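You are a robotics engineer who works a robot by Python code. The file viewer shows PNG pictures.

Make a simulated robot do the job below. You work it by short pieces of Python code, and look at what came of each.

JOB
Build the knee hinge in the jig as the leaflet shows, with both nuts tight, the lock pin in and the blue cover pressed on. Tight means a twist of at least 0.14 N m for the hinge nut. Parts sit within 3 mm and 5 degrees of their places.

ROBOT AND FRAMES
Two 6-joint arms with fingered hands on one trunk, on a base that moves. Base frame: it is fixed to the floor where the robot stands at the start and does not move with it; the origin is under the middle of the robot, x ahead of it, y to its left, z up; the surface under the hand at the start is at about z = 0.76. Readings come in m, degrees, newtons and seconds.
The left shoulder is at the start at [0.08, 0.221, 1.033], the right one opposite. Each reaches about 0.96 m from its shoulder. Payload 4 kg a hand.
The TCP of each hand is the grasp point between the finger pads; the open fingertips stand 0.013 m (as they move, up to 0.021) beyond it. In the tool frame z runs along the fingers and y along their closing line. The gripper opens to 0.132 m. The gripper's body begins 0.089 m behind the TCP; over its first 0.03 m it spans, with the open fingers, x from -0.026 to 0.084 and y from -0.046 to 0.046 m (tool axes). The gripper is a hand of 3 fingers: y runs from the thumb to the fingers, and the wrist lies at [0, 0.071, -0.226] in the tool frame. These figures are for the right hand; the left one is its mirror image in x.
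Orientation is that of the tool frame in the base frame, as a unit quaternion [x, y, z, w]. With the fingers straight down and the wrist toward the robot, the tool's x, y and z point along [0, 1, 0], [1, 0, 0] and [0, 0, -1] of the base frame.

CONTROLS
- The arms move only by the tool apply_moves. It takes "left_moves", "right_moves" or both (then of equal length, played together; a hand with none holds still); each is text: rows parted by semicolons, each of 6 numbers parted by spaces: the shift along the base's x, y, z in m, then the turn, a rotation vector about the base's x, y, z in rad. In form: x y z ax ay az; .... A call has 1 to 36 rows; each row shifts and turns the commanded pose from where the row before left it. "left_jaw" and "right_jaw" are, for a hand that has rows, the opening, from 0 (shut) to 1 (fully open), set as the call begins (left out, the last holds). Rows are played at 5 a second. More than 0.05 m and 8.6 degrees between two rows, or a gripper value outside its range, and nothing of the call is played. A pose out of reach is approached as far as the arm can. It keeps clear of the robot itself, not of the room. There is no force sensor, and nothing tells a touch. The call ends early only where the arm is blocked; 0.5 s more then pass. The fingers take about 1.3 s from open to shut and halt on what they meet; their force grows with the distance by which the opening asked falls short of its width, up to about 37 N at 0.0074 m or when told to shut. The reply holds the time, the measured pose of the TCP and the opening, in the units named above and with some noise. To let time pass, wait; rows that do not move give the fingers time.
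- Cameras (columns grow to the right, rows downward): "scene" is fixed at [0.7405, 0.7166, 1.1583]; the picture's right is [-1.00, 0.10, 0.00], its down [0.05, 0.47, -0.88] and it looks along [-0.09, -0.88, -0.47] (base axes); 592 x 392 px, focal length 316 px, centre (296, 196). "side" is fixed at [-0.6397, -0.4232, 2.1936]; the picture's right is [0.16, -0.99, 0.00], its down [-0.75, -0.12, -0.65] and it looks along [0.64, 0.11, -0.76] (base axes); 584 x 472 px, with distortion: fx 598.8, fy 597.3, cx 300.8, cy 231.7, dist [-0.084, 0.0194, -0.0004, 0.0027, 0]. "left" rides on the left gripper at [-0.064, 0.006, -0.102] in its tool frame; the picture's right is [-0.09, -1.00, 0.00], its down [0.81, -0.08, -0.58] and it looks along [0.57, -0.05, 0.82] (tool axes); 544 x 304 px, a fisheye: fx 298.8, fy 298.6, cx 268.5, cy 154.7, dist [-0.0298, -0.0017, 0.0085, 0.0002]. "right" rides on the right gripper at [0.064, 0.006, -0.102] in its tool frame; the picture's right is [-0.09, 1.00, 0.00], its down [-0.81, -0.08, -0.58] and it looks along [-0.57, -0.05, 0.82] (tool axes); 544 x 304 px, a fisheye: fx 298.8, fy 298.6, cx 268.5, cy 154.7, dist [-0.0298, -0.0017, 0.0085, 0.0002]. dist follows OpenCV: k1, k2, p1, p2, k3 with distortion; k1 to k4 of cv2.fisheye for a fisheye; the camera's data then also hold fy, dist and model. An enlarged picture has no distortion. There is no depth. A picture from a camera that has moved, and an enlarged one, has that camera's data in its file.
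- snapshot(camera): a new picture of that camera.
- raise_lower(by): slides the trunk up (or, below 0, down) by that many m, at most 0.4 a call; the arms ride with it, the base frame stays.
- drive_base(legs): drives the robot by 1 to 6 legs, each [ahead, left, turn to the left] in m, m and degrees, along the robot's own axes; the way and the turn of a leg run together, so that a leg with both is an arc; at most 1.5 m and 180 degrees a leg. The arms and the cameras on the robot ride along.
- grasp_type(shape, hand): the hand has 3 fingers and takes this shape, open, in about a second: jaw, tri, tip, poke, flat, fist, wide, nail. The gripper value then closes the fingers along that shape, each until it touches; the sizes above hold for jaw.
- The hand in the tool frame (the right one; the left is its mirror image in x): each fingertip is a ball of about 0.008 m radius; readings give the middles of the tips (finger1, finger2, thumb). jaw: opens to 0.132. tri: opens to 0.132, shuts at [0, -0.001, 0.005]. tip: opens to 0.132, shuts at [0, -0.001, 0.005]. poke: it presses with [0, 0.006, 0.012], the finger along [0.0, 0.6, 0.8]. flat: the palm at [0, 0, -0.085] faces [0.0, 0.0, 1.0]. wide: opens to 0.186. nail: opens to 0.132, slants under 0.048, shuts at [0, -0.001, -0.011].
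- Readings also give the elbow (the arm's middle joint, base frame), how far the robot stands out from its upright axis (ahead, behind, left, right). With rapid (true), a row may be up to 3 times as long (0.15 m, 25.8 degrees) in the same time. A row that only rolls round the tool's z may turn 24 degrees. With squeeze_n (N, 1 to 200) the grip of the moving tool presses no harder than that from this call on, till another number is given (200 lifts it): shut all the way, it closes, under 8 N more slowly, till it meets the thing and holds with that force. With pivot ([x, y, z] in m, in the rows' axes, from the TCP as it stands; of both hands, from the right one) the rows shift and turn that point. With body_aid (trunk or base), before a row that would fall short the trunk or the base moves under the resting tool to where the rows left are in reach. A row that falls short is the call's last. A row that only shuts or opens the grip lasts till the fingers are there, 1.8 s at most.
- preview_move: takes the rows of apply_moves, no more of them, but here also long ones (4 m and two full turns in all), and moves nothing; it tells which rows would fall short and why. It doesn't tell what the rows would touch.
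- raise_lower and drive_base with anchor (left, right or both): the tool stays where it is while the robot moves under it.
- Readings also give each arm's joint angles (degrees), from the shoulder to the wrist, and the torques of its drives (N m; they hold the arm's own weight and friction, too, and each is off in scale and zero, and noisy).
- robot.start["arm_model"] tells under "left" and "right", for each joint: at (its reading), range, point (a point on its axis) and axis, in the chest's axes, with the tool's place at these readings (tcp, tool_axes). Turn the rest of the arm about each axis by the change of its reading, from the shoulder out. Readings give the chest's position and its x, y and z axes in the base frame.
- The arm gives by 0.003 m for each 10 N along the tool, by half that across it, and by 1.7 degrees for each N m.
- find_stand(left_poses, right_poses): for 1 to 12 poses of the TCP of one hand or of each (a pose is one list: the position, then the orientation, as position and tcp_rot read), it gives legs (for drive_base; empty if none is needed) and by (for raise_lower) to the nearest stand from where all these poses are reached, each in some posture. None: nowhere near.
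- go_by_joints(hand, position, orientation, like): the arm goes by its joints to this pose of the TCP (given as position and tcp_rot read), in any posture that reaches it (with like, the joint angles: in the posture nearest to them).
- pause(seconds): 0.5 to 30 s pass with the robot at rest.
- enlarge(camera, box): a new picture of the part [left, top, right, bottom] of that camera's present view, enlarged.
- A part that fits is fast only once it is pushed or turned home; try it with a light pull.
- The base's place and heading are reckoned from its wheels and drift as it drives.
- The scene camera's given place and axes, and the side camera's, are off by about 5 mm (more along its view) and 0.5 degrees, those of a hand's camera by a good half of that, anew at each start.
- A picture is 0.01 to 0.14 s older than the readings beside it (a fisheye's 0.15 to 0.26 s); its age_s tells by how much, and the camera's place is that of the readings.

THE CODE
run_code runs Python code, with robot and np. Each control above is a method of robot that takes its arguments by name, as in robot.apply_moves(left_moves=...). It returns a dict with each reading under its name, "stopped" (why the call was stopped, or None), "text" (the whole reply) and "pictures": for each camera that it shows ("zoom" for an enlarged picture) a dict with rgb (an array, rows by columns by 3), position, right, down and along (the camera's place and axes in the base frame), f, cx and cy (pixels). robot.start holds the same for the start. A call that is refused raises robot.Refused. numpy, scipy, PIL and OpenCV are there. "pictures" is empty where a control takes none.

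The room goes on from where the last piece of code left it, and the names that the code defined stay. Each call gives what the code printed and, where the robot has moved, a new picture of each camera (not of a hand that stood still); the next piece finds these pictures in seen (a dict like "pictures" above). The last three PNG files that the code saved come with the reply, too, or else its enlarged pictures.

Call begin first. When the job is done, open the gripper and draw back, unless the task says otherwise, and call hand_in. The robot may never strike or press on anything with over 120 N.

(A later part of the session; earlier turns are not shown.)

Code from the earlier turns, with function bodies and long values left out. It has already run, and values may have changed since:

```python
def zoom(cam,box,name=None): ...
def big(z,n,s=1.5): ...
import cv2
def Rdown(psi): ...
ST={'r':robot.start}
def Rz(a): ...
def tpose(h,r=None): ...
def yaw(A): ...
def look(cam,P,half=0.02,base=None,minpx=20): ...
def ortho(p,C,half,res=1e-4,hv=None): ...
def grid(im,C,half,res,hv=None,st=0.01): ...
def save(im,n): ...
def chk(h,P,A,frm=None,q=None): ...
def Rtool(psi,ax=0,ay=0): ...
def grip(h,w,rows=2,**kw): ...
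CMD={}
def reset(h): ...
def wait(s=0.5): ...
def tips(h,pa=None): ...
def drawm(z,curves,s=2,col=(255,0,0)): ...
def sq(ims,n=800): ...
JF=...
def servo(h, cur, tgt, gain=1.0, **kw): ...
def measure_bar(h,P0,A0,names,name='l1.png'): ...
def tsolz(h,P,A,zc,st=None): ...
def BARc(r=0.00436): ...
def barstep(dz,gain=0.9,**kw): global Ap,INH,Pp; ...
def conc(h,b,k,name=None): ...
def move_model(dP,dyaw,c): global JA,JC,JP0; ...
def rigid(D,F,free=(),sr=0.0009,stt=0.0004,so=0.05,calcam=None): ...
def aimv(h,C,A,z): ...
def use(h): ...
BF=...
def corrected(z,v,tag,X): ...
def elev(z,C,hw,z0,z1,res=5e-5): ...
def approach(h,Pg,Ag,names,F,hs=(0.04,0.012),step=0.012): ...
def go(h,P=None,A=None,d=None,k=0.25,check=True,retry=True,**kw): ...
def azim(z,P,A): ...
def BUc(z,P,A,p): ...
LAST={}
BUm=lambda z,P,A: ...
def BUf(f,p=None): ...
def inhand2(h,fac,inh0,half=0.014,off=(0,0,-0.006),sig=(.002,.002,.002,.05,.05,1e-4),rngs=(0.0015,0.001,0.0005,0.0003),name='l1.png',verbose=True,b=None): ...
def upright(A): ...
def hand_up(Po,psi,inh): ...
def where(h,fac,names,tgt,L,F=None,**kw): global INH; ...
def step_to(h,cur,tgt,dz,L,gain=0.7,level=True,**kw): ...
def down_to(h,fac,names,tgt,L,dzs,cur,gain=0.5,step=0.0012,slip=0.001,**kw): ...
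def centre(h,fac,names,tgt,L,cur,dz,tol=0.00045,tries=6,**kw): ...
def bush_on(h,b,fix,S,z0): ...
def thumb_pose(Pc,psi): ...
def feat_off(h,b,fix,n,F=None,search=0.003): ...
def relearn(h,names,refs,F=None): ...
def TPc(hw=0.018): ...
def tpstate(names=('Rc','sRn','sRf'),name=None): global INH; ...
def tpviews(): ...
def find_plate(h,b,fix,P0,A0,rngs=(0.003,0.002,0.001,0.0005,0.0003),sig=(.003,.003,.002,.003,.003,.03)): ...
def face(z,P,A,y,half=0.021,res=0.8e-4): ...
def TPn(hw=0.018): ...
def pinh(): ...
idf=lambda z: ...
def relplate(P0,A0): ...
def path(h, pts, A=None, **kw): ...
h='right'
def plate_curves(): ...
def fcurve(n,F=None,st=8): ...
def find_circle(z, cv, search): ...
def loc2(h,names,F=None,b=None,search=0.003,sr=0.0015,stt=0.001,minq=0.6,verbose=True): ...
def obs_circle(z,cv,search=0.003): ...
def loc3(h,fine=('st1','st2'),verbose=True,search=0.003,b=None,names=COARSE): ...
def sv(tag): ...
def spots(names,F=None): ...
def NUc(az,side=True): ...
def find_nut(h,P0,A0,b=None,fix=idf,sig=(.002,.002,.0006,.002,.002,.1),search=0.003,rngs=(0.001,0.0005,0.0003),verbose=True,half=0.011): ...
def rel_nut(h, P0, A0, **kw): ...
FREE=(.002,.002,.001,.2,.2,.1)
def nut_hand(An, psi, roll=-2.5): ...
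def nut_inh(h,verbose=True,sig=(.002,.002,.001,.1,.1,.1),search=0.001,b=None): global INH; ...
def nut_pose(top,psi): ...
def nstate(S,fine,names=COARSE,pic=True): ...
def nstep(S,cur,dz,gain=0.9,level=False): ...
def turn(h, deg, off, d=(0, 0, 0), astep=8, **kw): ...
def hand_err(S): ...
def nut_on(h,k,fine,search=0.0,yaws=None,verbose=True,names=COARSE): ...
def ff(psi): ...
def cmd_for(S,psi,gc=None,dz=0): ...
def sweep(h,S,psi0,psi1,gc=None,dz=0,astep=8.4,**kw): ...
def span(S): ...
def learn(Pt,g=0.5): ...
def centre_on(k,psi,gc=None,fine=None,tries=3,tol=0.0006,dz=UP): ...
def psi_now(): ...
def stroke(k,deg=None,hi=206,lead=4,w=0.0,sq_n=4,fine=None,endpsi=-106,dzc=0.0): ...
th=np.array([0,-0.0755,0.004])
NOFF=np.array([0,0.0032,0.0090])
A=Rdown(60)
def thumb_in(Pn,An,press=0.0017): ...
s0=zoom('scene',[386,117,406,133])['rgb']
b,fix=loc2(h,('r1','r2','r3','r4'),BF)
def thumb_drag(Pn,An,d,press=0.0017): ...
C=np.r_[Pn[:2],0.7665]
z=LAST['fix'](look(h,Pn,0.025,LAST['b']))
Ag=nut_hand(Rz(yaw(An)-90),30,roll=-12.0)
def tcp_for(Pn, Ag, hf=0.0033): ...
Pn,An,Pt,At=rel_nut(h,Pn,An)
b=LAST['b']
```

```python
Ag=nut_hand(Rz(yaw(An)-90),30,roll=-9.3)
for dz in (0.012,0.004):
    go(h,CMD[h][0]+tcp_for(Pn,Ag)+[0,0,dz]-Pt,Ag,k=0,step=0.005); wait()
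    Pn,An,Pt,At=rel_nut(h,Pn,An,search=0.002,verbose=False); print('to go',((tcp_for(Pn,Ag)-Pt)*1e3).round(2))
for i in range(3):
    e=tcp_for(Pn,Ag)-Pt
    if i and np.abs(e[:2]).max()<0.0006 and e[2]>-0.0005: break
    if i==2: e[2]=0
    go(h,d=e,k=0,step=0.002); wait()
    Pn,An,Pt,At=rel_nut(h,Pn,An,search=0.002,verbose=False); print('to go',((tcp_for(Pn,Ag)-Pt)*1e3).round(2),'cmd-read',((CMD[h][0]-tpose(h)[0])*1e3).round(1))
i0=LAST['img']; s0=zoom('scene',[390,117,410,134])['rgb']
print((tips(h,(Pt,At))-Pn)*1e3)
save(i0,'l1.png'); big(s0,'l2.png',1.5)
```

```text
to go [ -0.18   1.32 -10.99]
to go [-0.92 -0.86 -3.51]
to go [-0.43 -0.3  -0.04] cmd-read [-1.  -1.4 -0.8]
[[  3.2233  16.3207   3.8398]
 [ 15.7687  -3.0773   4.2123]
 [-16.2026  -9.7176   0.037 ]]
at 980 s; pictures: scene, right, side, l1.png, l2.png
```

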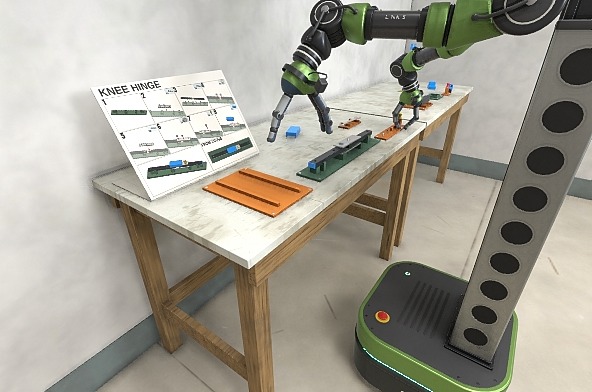

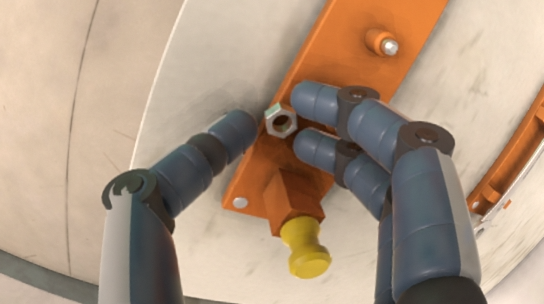

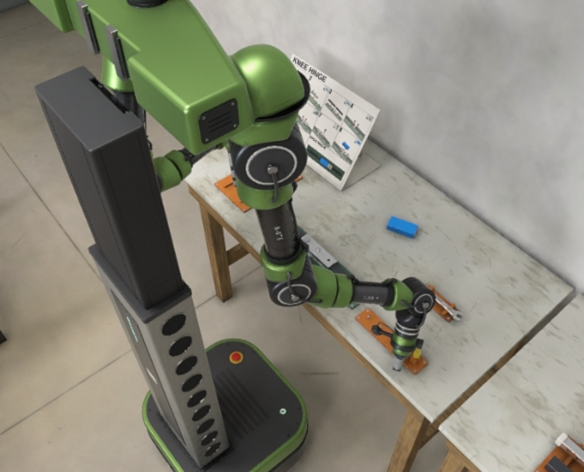

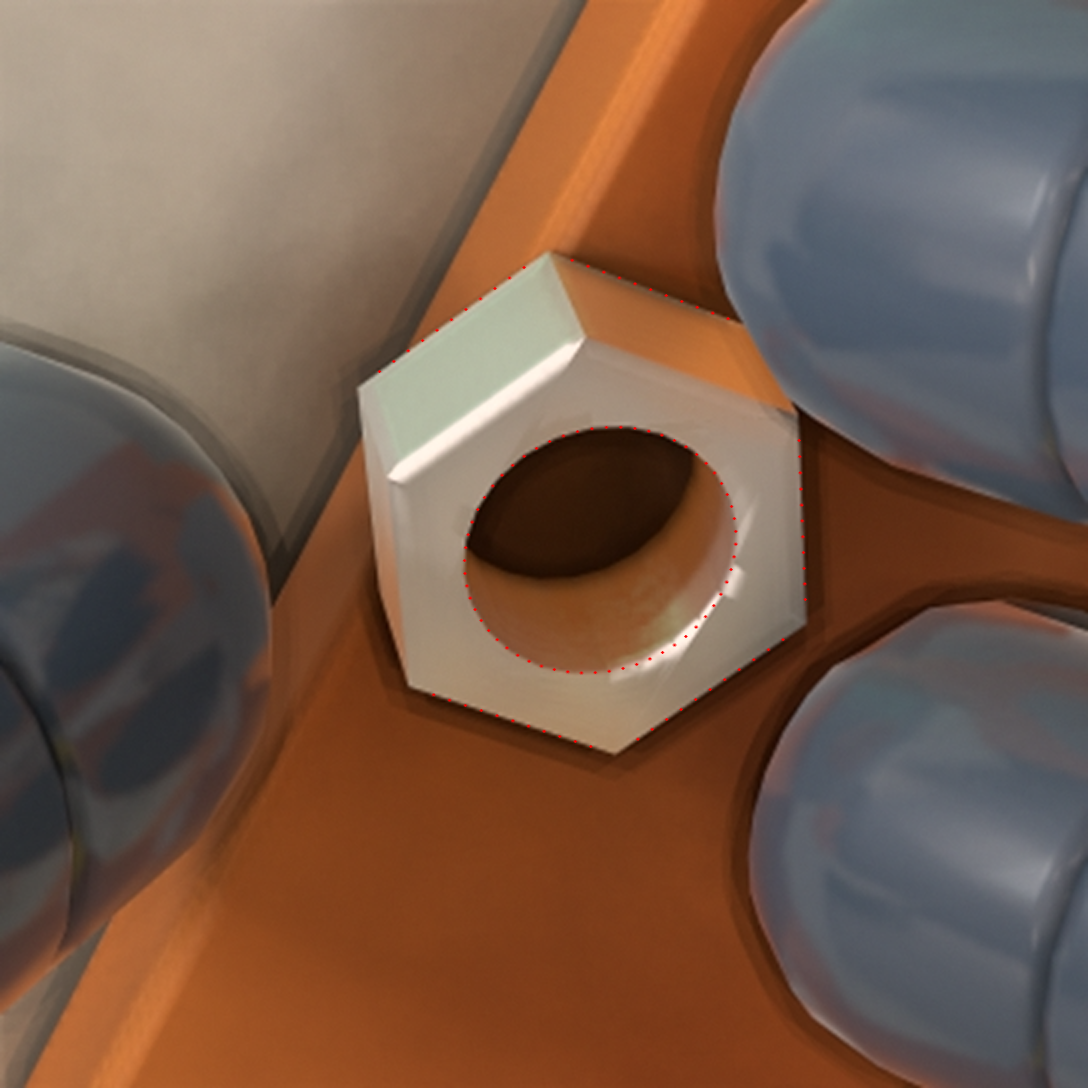

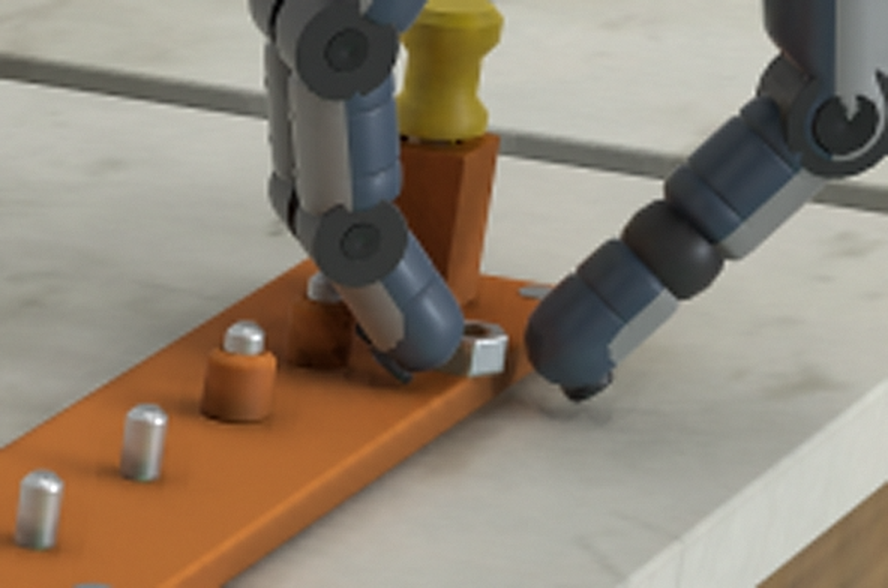

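```python
grip(h,0.003,rows=3,squeeze_n=2); wait(); wait(); print(ST['r']['right_fingertips'],ST['r']['right_width'])
INH=(At.T@(Pn-Pt),At.T@An); Pn,An,Pt,At=nut_inh(h,search=0.0015); i1=LAST['img']; print((tips(h,(Pt,At))-Pn)*1e3)
go(h,d=[0.0005,0.0003,0.0035],k=0,step=0.0012); wait(); print(ST['r']['right_fingertips']); Pn,An,Pt,At=nut_inh(h,search=0.002); print(Pn,np.degrees(An[:2,2]))
save(sq([i1,LAST['img']],700),'l1.png'); big(zoom('scene',[390,117,410,134]),'l2.png',1.5)
```

```text
[[0.0115, 0.0097, 0.0047], [-0.0125, 0.0098, 0.0045], [0.0004, -0.0099, 0.0046]] 0.0049
in hand [-0.12  3.36  7.67] tilt x,y [ 0.2 10.4] twist 0.1 sd [0.19 0.18 0.45] [1.3 1.  1.2] w 0.0049
[[ -1.3734  12.9      3.9683]
 [ 11.5994  -7.2924   4.1226]
 [-11.7265  -6.8717   0.9234]]
[[0.0115, 0.0097, 0.0047], [-0.0115, 0.009, 0.0049], [0.0004, -0.0099, 0.0046]]
in hand [0.35 3.95 8.69] tilt x,y [-0.5 19.1] twist 0.5 sd [0.21 0.21 0.51] [1.4 0.9 1.4] w 0.0035
[ 0.4988 -0.3141  0.7748] [8.9438 5.0846]
at 984 s; pictures: scene, right, side, l1.png, l2.png
```

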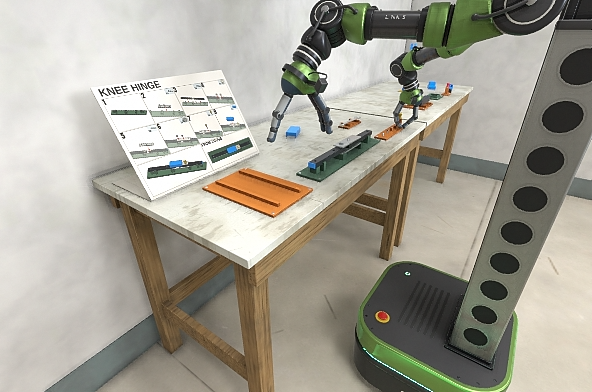

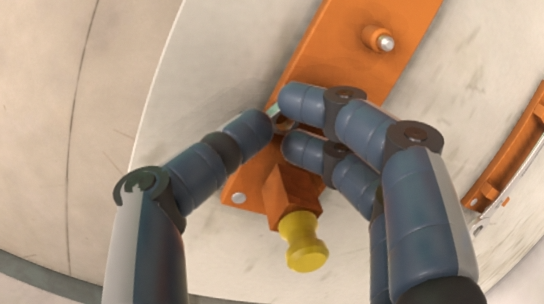

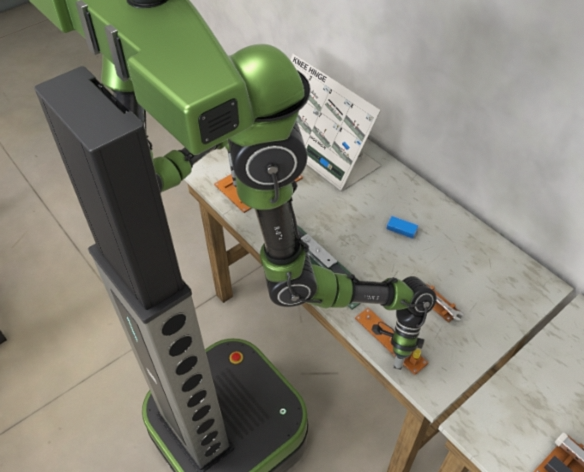

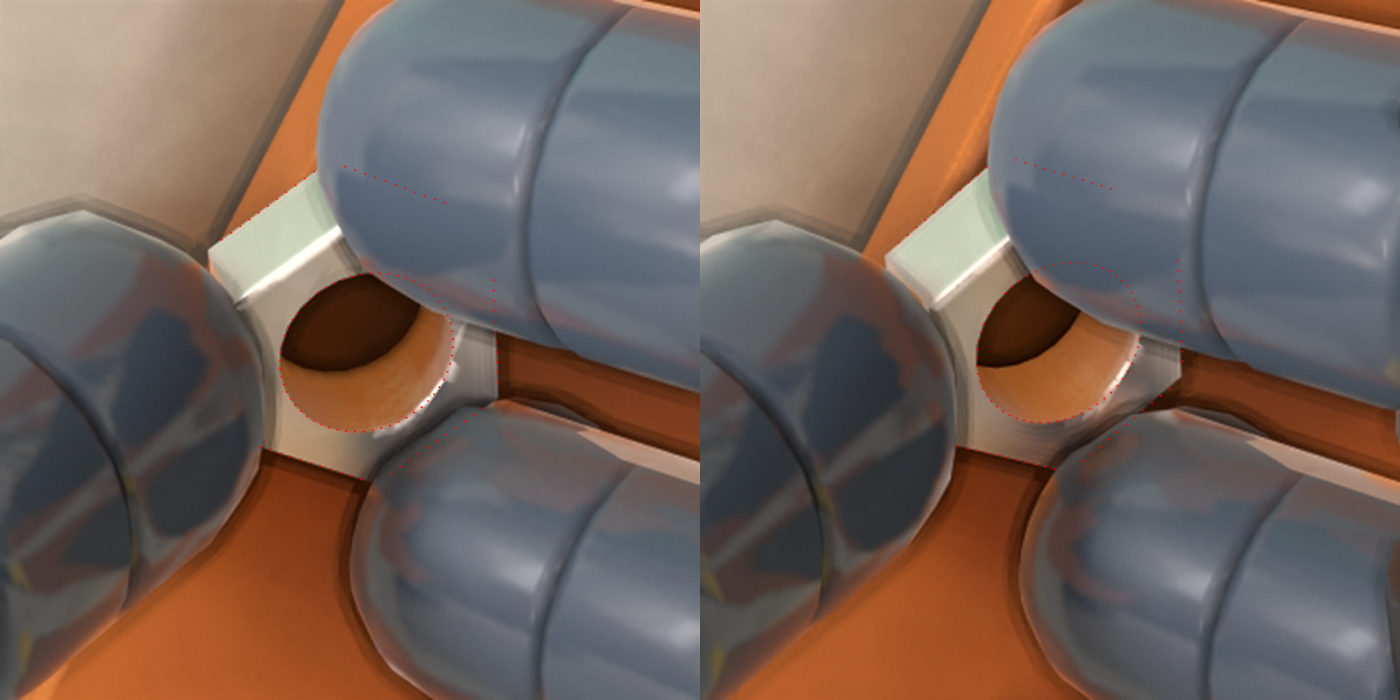

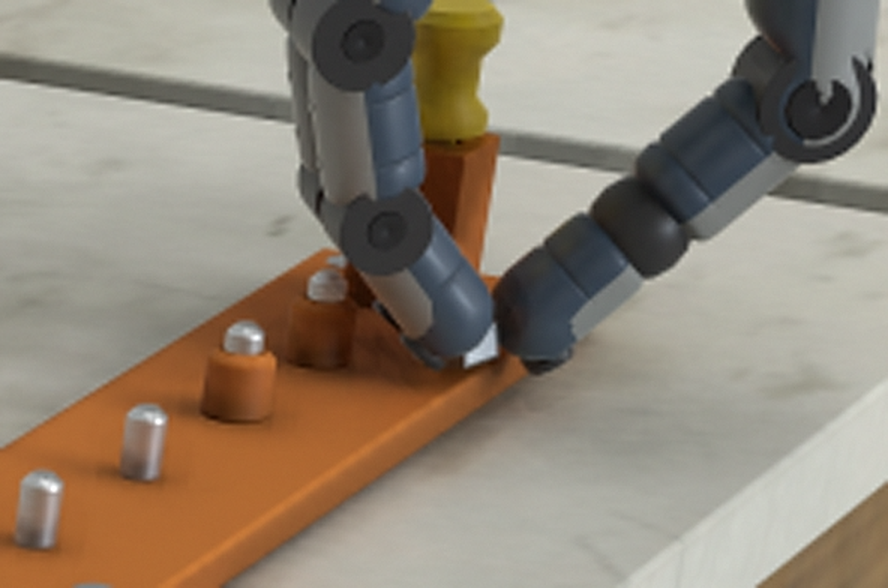

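```python
go(h,d=[0.0003,0.0002,-0.0032],k=0,step=0.0012); wait(); Pn,An,Pt,At=nut_inh(h,search=0.002); print(Pn,np.degrees(An[:2,2]))
grip(h,0.014); wait()
Pn,An,Pt,At=rel_nut(h,Pn,Rz(yaw(An)-90),search=0.002,sig=FREE); i1=LAST['img']
go(h,d=[0,0,0.02],k=0,step=0.006); reset(h); go(h,d=[0,0,0.045],step=0.015)
go(h,[0.50,-0.20,0.85],Rdown(70),astep=8); wait()
b,fix=loc2(h,('r1','r2','r3','r4'),BF)
C=np.r_[0.512,-0.175,0.7665]; z=fix(look(h,C,0.05,b)); save(grid(ortho(z,C,0.04,res=1e-4,hv=0.065),C,0.04,1e-4,hv=0.065,st=0.01),'l1.png')
z=fix(look(h,BF['r1'][0],0.012,b)); save(sq([i1,z['rgb']],700),'l2.png'); big(zoom('scene',[372,125,392,142]),'l3.png',1.6)
```

```text
in hand [-0.    3.63  8.48] tilt x,y [0.3 9.4] twist 1.6 sd [0.2  0.19 0.48] [1.4 0.8 1.4] w 0.0045
[ 0.4979 -0.315   0.7727] [0.1155 0.4257]
edges 112 median err mm 0.006 inl 0.91
nut [ 497.22 -314.74  772.66] yaw 1.8 tilt [0.  0.3] sd [0.15 0.13 0.35] [0.8 0.8 1. ]
loc {'r1': 0.96, 'r2': 0.51, 'r3': 1.0, 'r4': 0.13} rot [-0.01 -0.01  0.04] t [0.02 0.64 0.85] res [0. 0.]
at 992 s; pictures: scene, right, side, l1.png, l2.png, l3.png
```

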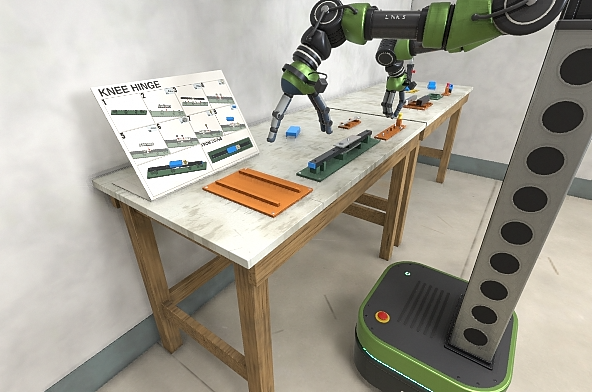

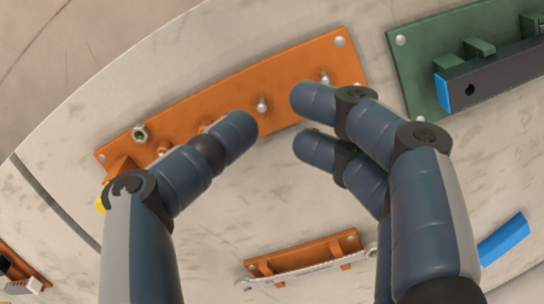

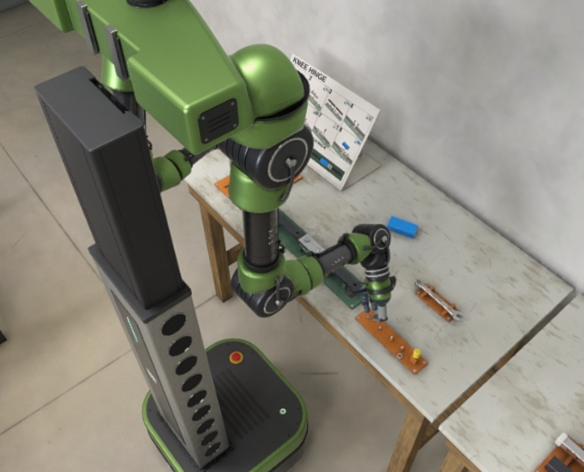

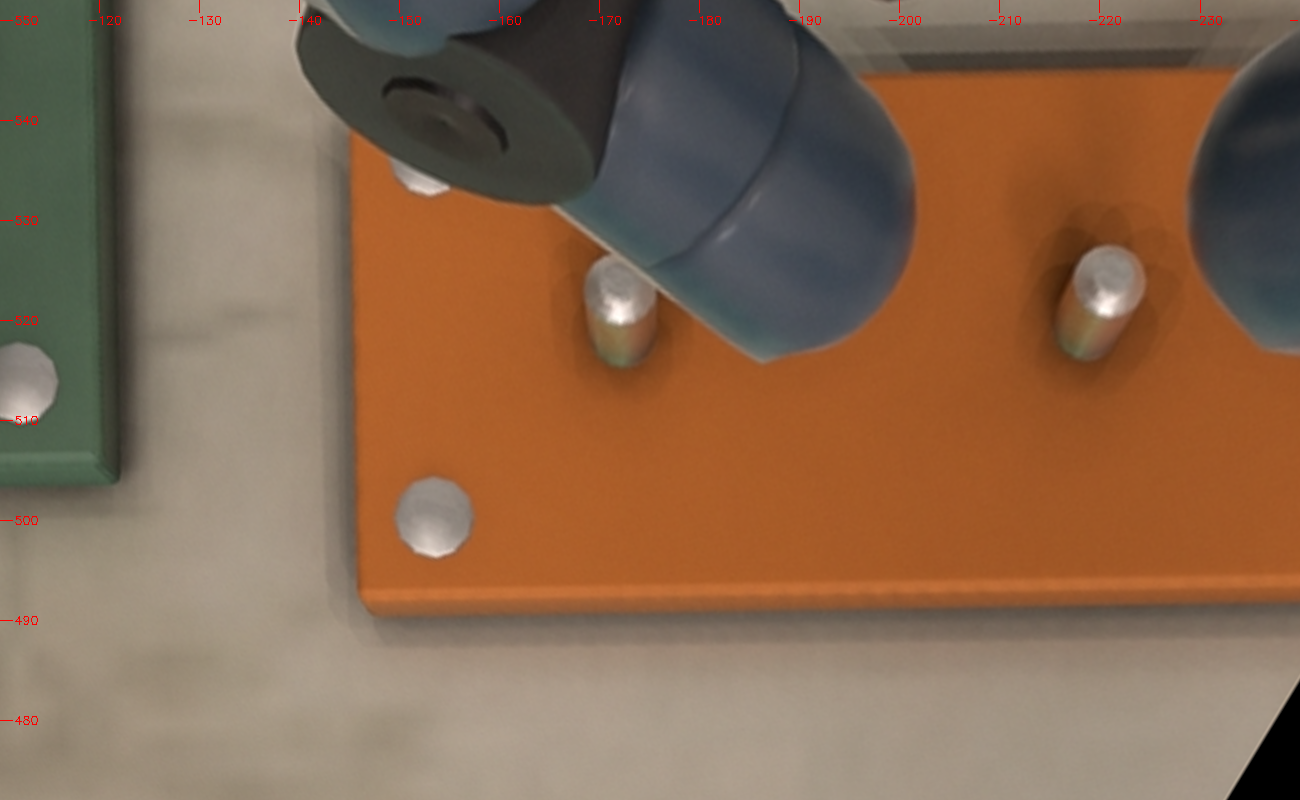

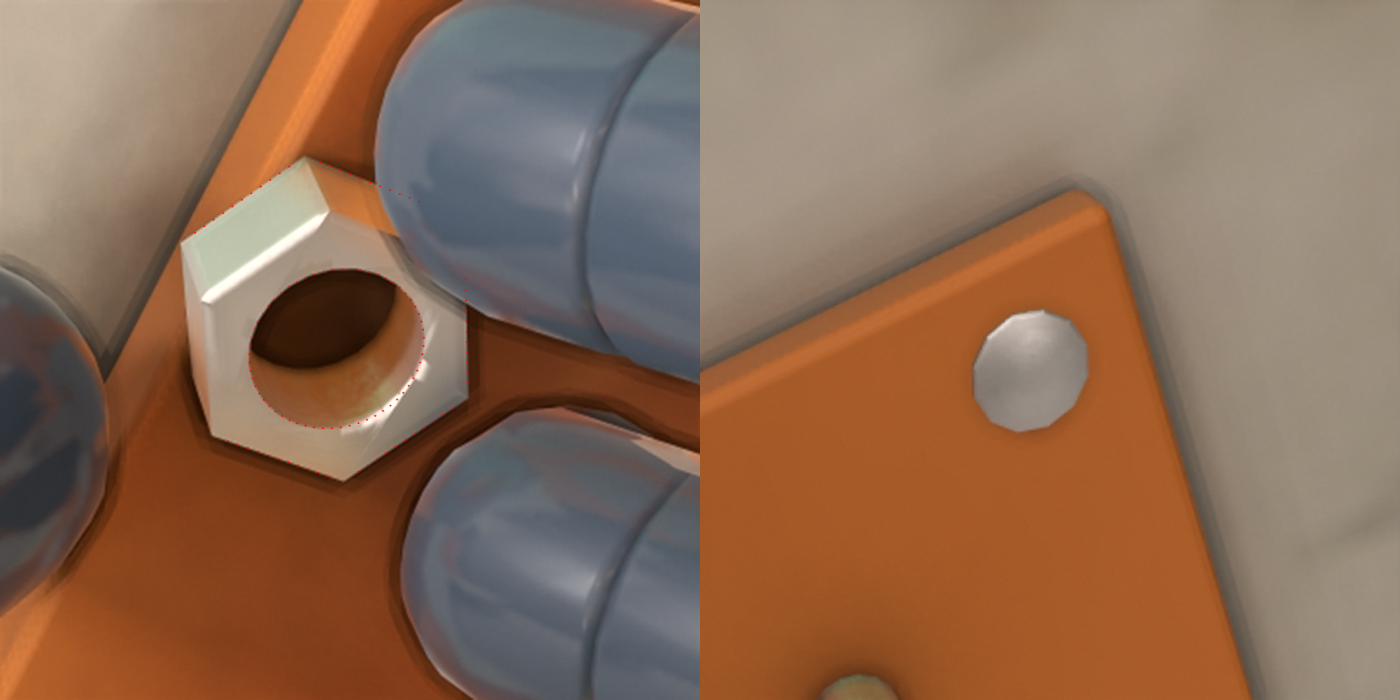

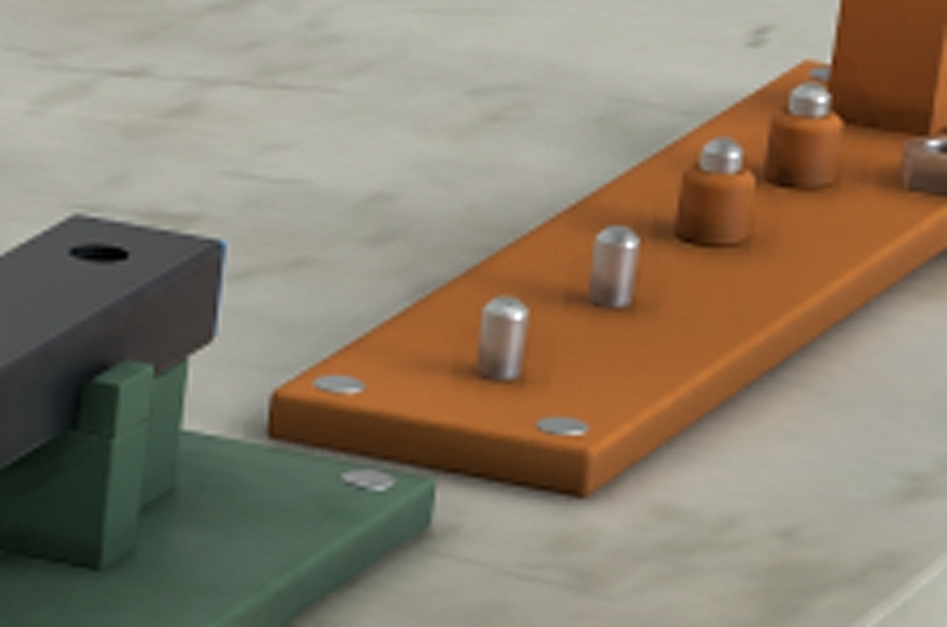

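```python
C=np.r_[0.70,-0.24,0.7665]; z=fix(look(h,C,0.10,b)); save(grid(ortho(z,C,0.07,res=2e-4,hv=0.12),C,0.07,2e-4,hv=0.12,st=0.02),'l1.png')
print(chk(h,np.array([0.499,-0.315,0.782])-Rdown(23)@th,Rdown(23))[0],chk(h,np.array([0.497,-0.15,0.80])-Rdown(35)@th,Rdown(35))[0])
```

```text
17.7 9.7
at 992 s; pictures: l1.png
```

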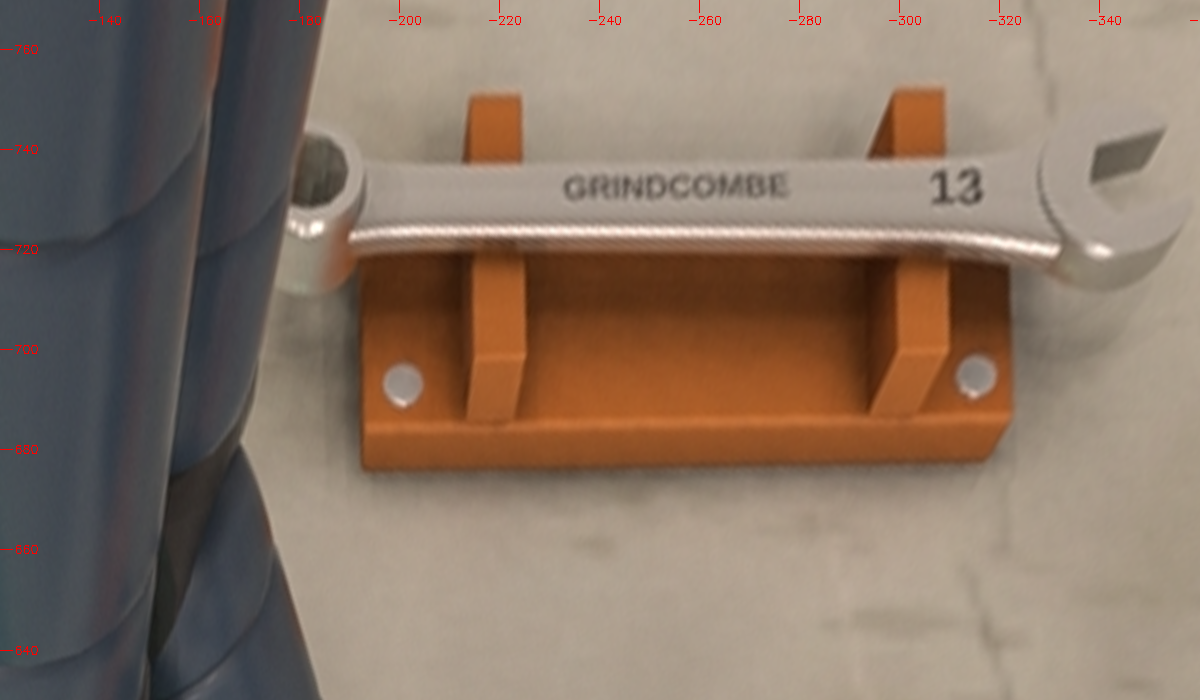

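```python
A=Rdown(23); Pn=np.array([0.4975,-0.3148,0.7727]); An=Rz(1.8)
go(h,Pn+[0,0,0.062]-A@th,A,astep=8); grip(h,0.132,squeeze_n=200); wait()
Pn,An=thumb_in(Pn,An)
go(h,d=[0.005,0.004,0],k=0,step=0.002)
turn(h,12,th,d=[-0.0003,0.036,0],astep=1.0)
go(h,d=[-0.0012,0.098,0],k=0,step=0.004); wait()
s0=zoom('scene',[376,123,400,141])['rgb']
go(h,d=[0,0,0.016],k=0,step=0.004); wait(); reset(h)
b,fix=loc2(h,('r1','r2','r3','r4'),BF)
Pn,An=find_nut(h,Pn+[0.0035,0.137,0],Rz(13),b=b,fix=fix,sig=(.002,.002,.0006,.002,.002,.2),search=0.004)
save(LAST['img'],'l1.png'); save(np.hstack([s0,zoom('scene',[376,123,400,141])['rgb']]),'l2.png')
```

```text
edges 126 median err mm 0.023 inl 0.86
nut [ 497.67 -314.98  772.66] yaw 1.7 tilt [0. 0.] sd [0.13 0.24 0.35] [0.1 0.1 0.9]
thumb-nut [-0.88 -0.12 13.52]
loc {'r1': 1.0, 'r2': 1.0, 'r3': 0.07, 'r4': 0.07} rot [ 0.01 -0.04 -0.04] t [1.16 1.14 0.63] res [0.01 0.01]
edges 126 median err mm 0.033 inl 0.94
nut [ 503.08 -177.05  772.92] yaw 12.4 tilt [0. 0.] sd [0.08 0.26 0.36] [0.1 0.1 1. ]
at 1014 s; pictures: scene, right, side, l1.png, l2.png
```

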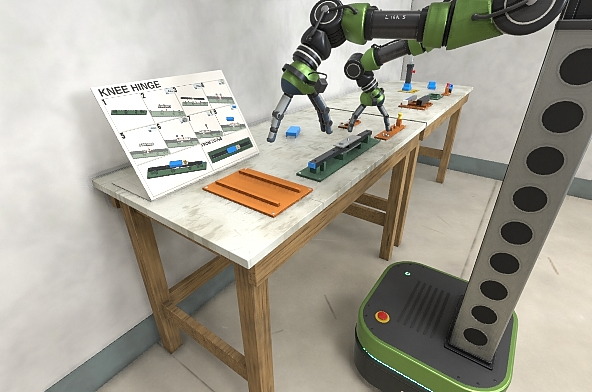

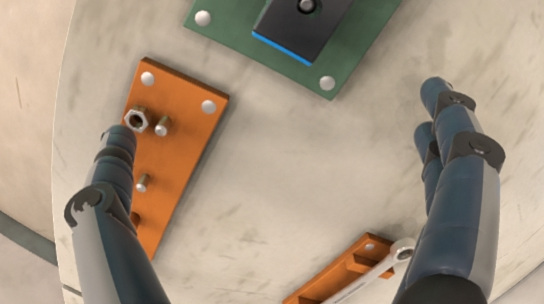

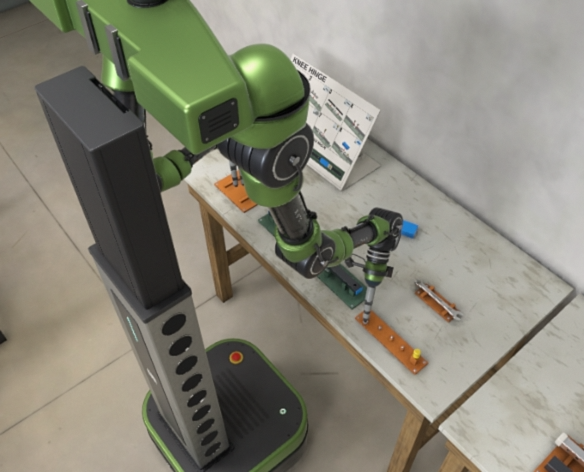

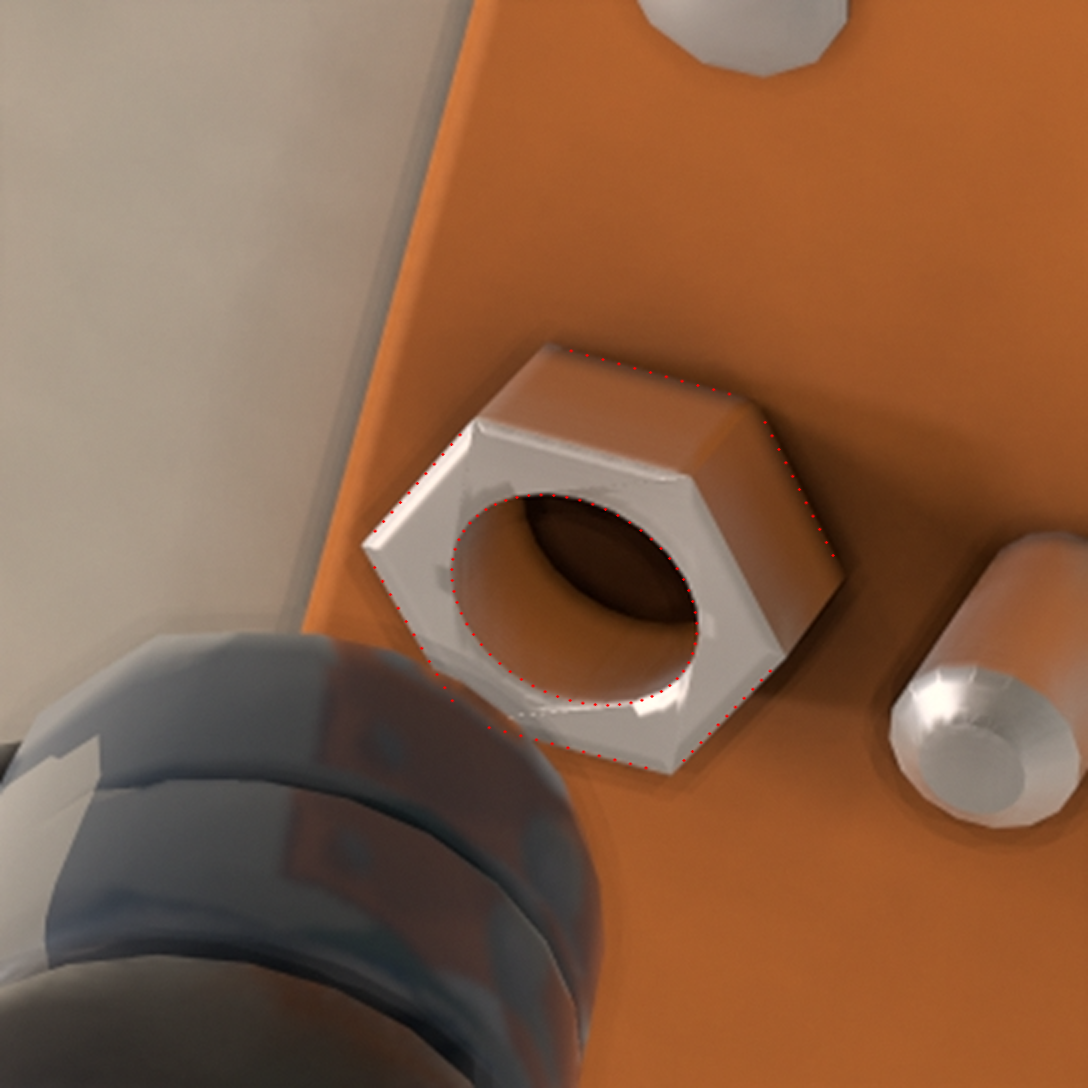

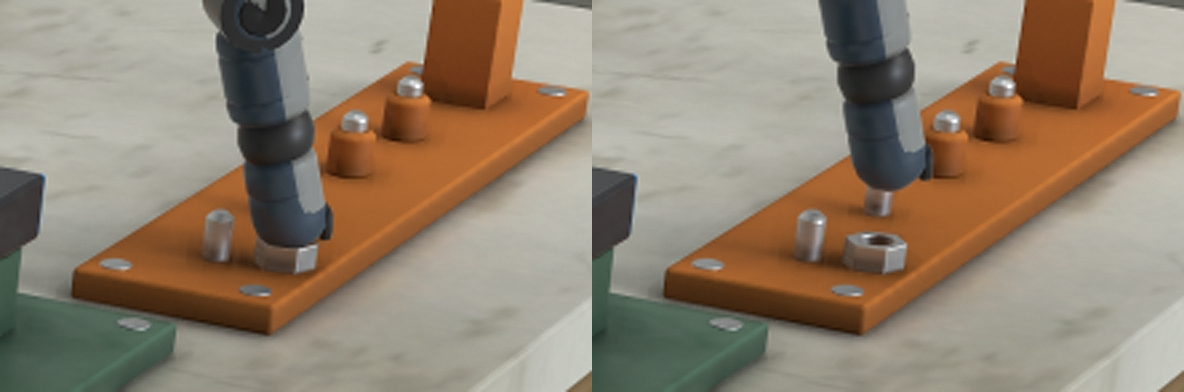

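```python
def thumb_drag(Pn,An,d,press=0.0017,sig=FREE):
    Pn,An,Pt,At=rel_nut(h,Pn,An,search=0.003,verbose=False)
    go(h,d=Pn+[0,0,0.0135]-(Pt+At@th),k=0,step=0.005); wait()
    Pn,An,Pt,At=rel_nut(h,Pn,An,search=0.0015,verbose=False); print('thumb-nut',((Pt+At@th-Pn)*1e3).round(2))
    e=Pn+[0,0,0.0081-press]-(Pt+At@th)
    if np.abs(e[:2]).max()>0.002: e[:2]=0
    go(h,d=e,k=0,step=0.002); wait(); go(h,d=d,k=0,step=0.002); wait(); go(h,d=[0,0,0.016],k=0,step=0.004); wait(); reset(h)
    b,fix=loc2(h,('r2','r3','r4','sRn','sRf'),{**BF,**JF})
    return find_nut(h,Pn+d,An,b=b,fix=fix,sig=sig,search=0.004)
def corner_view():
    C=np.r_[Pn[:2],0.7665]; z=LAST['fix'](look(h,Pn,0.025,LAST['b'])); save(grid(ortho(z,C,0.02,res=5e-5),C,0.02,5e-5,st=0.005),'l1.png'); big(zoom('scene',[378,128,396,142]),'l2.png',1.5)
Pn,An=thumb_drag(Pn,An,np.array([-0.0035,0.0215,0])); corner_view()
```

```text
thumb-nut [-0.01  0.21 14.09]
loc {'r2': 1.0, 'r3': 0.0, 'r4': 0.16, 'sRn': 0.91, 'sRf': 1.0} rot [ 0.4  -0.06 -0.14] t [ 1.84 -0.35  0.38] res [1.29 0.08 0.06]
edges 119 median err mm 0.027 inl 0.90
nut [ 501.41 -157.1   772.55] yaw 12.7 tilt [ 0.4 -0.5] sd [0.1  0.35 0.49] [0.8 1.  1.1]
at 1022 s; pictures: scene, right, side, l1.png, l2.png
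```

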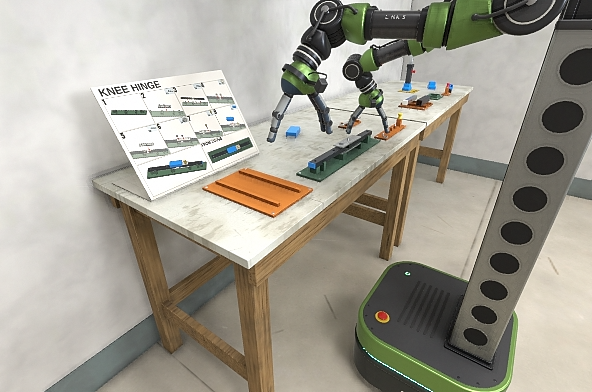

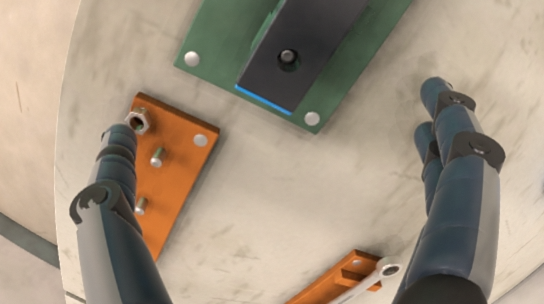

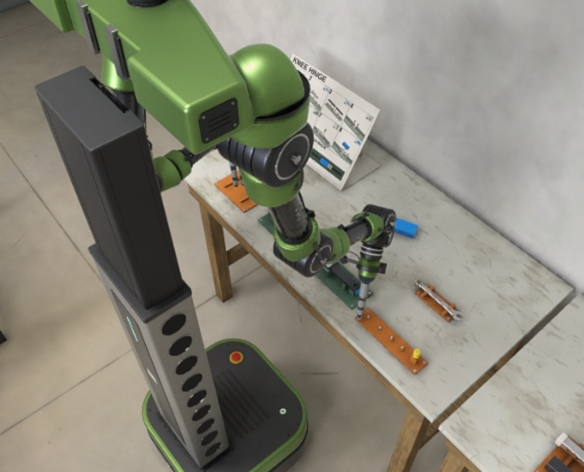

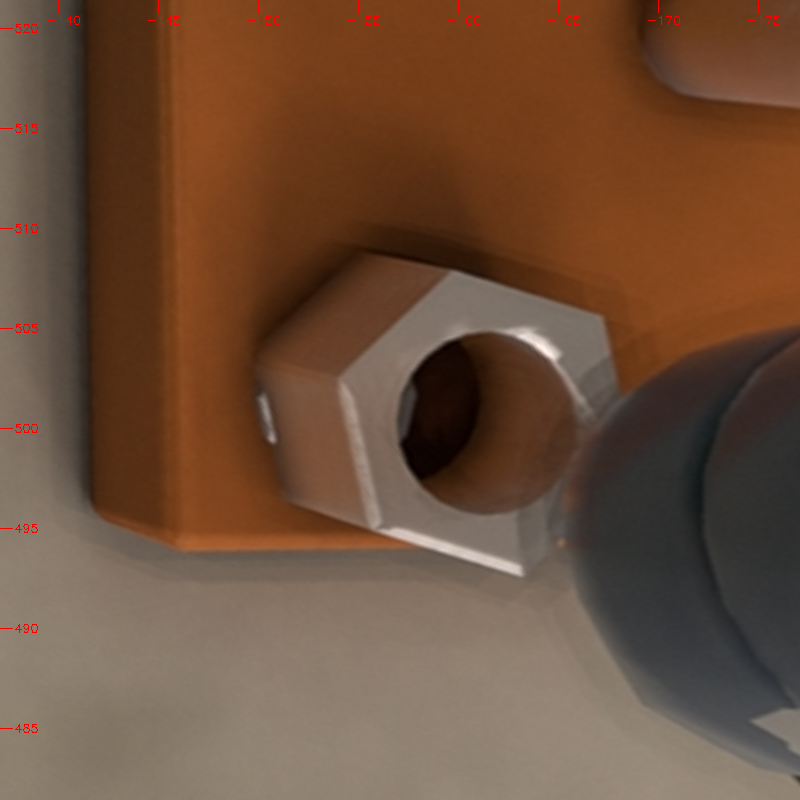

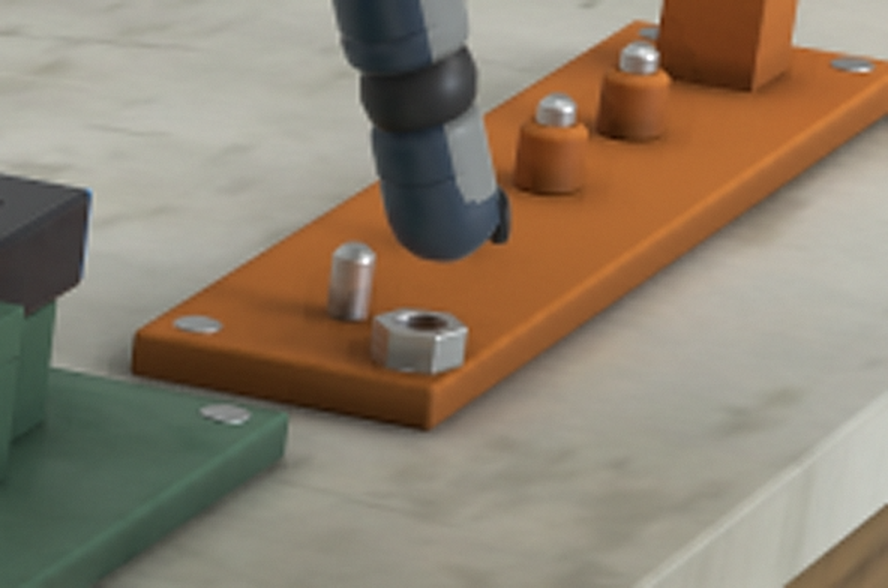

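```python
Pn,An=thumb_drag(Pn+[-0.0015,0,0],Rz(12.7),np.array([-0.0032,0.0073,0])); corner_view()
```

```text
thumb-nut [ 0.42 -0.3  13.63]
loc {'r2': 1.0, 'r3': 0.0, 'r4': 0.11, 'sRn': 0.91, 'sRf': 1.0} rot [ 0.33 -0.05 -0.13] t [2.33 0.01 0.76] res [1.29 0.07 0.06]
edges 126 median err mm 0.011 inl 0.98
nut [ 499.4  -149.48  772.83] yaw 11.5 tilt [ 0.2 -0.2] sd [0.08 0.26 0.38] [0.6 0.8 0.9]
at 1029 s; pictures: scene, right, side, l1.png, l2.png
```

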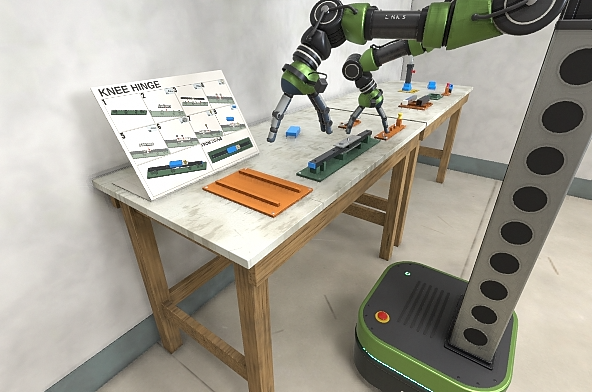

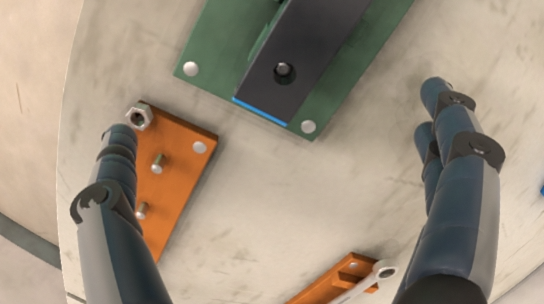

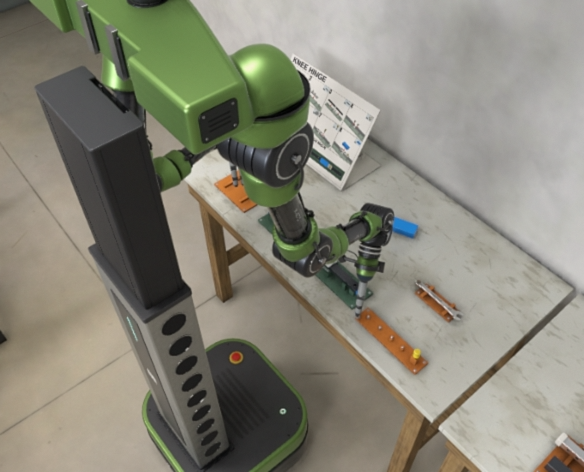

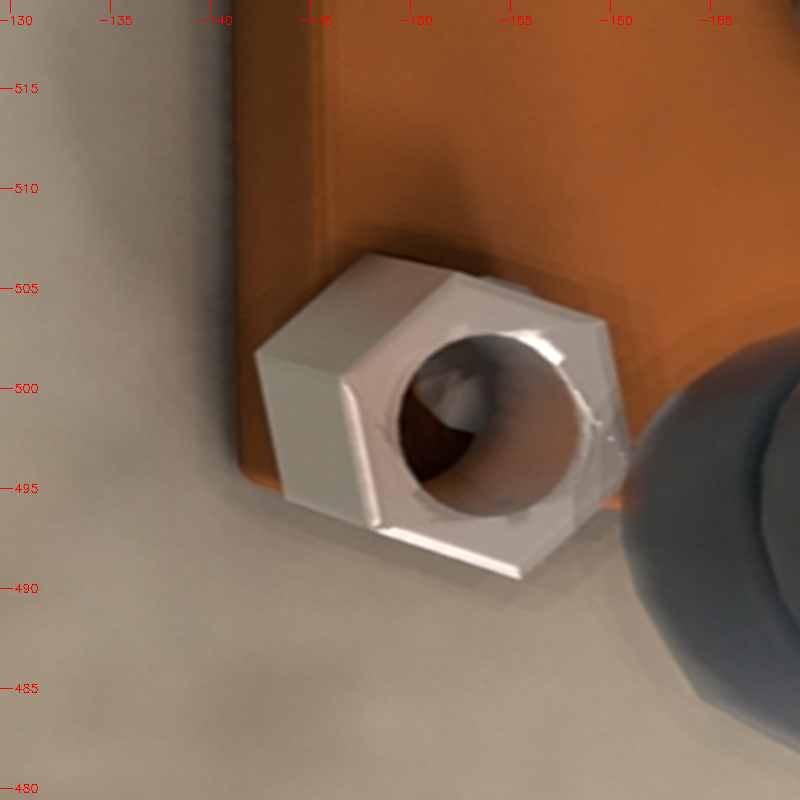

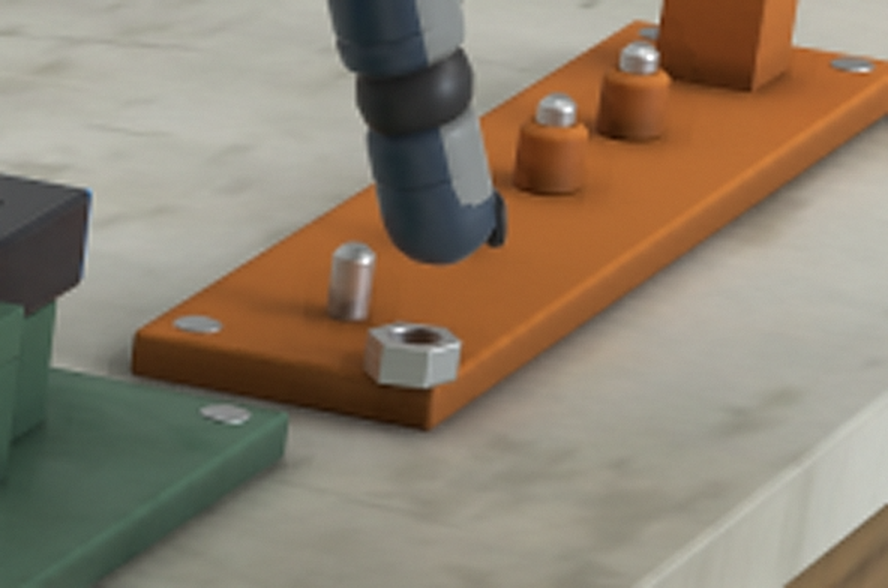

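```python
Pn=Pn+[-0.0018,-0.0003,-0.0002]; An=Rz(11.5)
go(h,d=[0,0,0.04],step=0.015)
Ag=Rtool(11.5+30+25.3,-0.7); NOFF=np.array([-0.0068,-0.0003,0.0055])
go(h,Pn-Ag@NOFF+[0,0,0.062],Ag,astep=8,jaw=0.018/0.132); wait(); print(ST['r']['right_fingertips'])
go(h,Pn-Ag@NOFF+[0,0,0.02],Ag,step=0.012); wait()
Pn,An,Pt,At=rel_nut(h,Pn,An); print('nut in tool',(At.T@(Pn-Pt)*1e3).round(2))
Ag=Rtool(yaw(An)-90+30+25.3,-0.7)
for dz in (0.010,0.004):
    go(h,CMD[h][0]+Pn-Ag@NOFF+[0,0,dz]-Pt,Ag,k=0,step=0.005); wait()
    Pn,An,Pt,At=rel_nut(h,Pn,An,search=0.002,verbose=False); print('nut in tool',(At.T@(Pn-Pt)*1e3).round(2))
for i in range(4):
    e=Pn-Ag@NOFF-Pt
    if i and np.abs(e).max()<0.0005: break
    go(h,d=e,k=0,step=0.002); wait()
    Pn,An,Pt,At=rel_nut(h,Pn,An,search=0.002,verbose=False); print('nut in tool',(At.T@(Pn-Pt)*1e3).round(2))
print((tips(h,(Pt,At))-Pn)*1e3)
save(drawm(look(h,Pn,0.02,LAST['b']),[]),'l1.png'); big(zoom('scene',[376,124,398,142]),'l2.png',1.5)
```

```text
!! off by 3.9 mm 0.1 deg ["right joints allow a turn about the tool's z of: [200.0, -140.0]"]
!! off by 3.6 mm 0.0 deg ["right joints allow a turn about the tool's z of: [200.0, -140.0]"]
Traceback (most recent call last):
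  File "code165", line 3, in <module>
    go(h,d=[0,0,0.04],step=0.015)
    ~~^^^^^^^^^^^^^^^^^^^^^^^^^^^
  File "code68", line 14, in go
    if retry and ep<0.03: return go(h,P,A,k=k,check=check,retry=False)
                                 ~~^^^^^^^^^^^^^^^^^^^^^^^^^^^^^^^^^^^
  File "code68", line 15, in go
    raise RuntimeError('hand is not where it was sent')
RuntimeError: hand is not where it was sent
at 1032 s; pictures: scene, right, side
```

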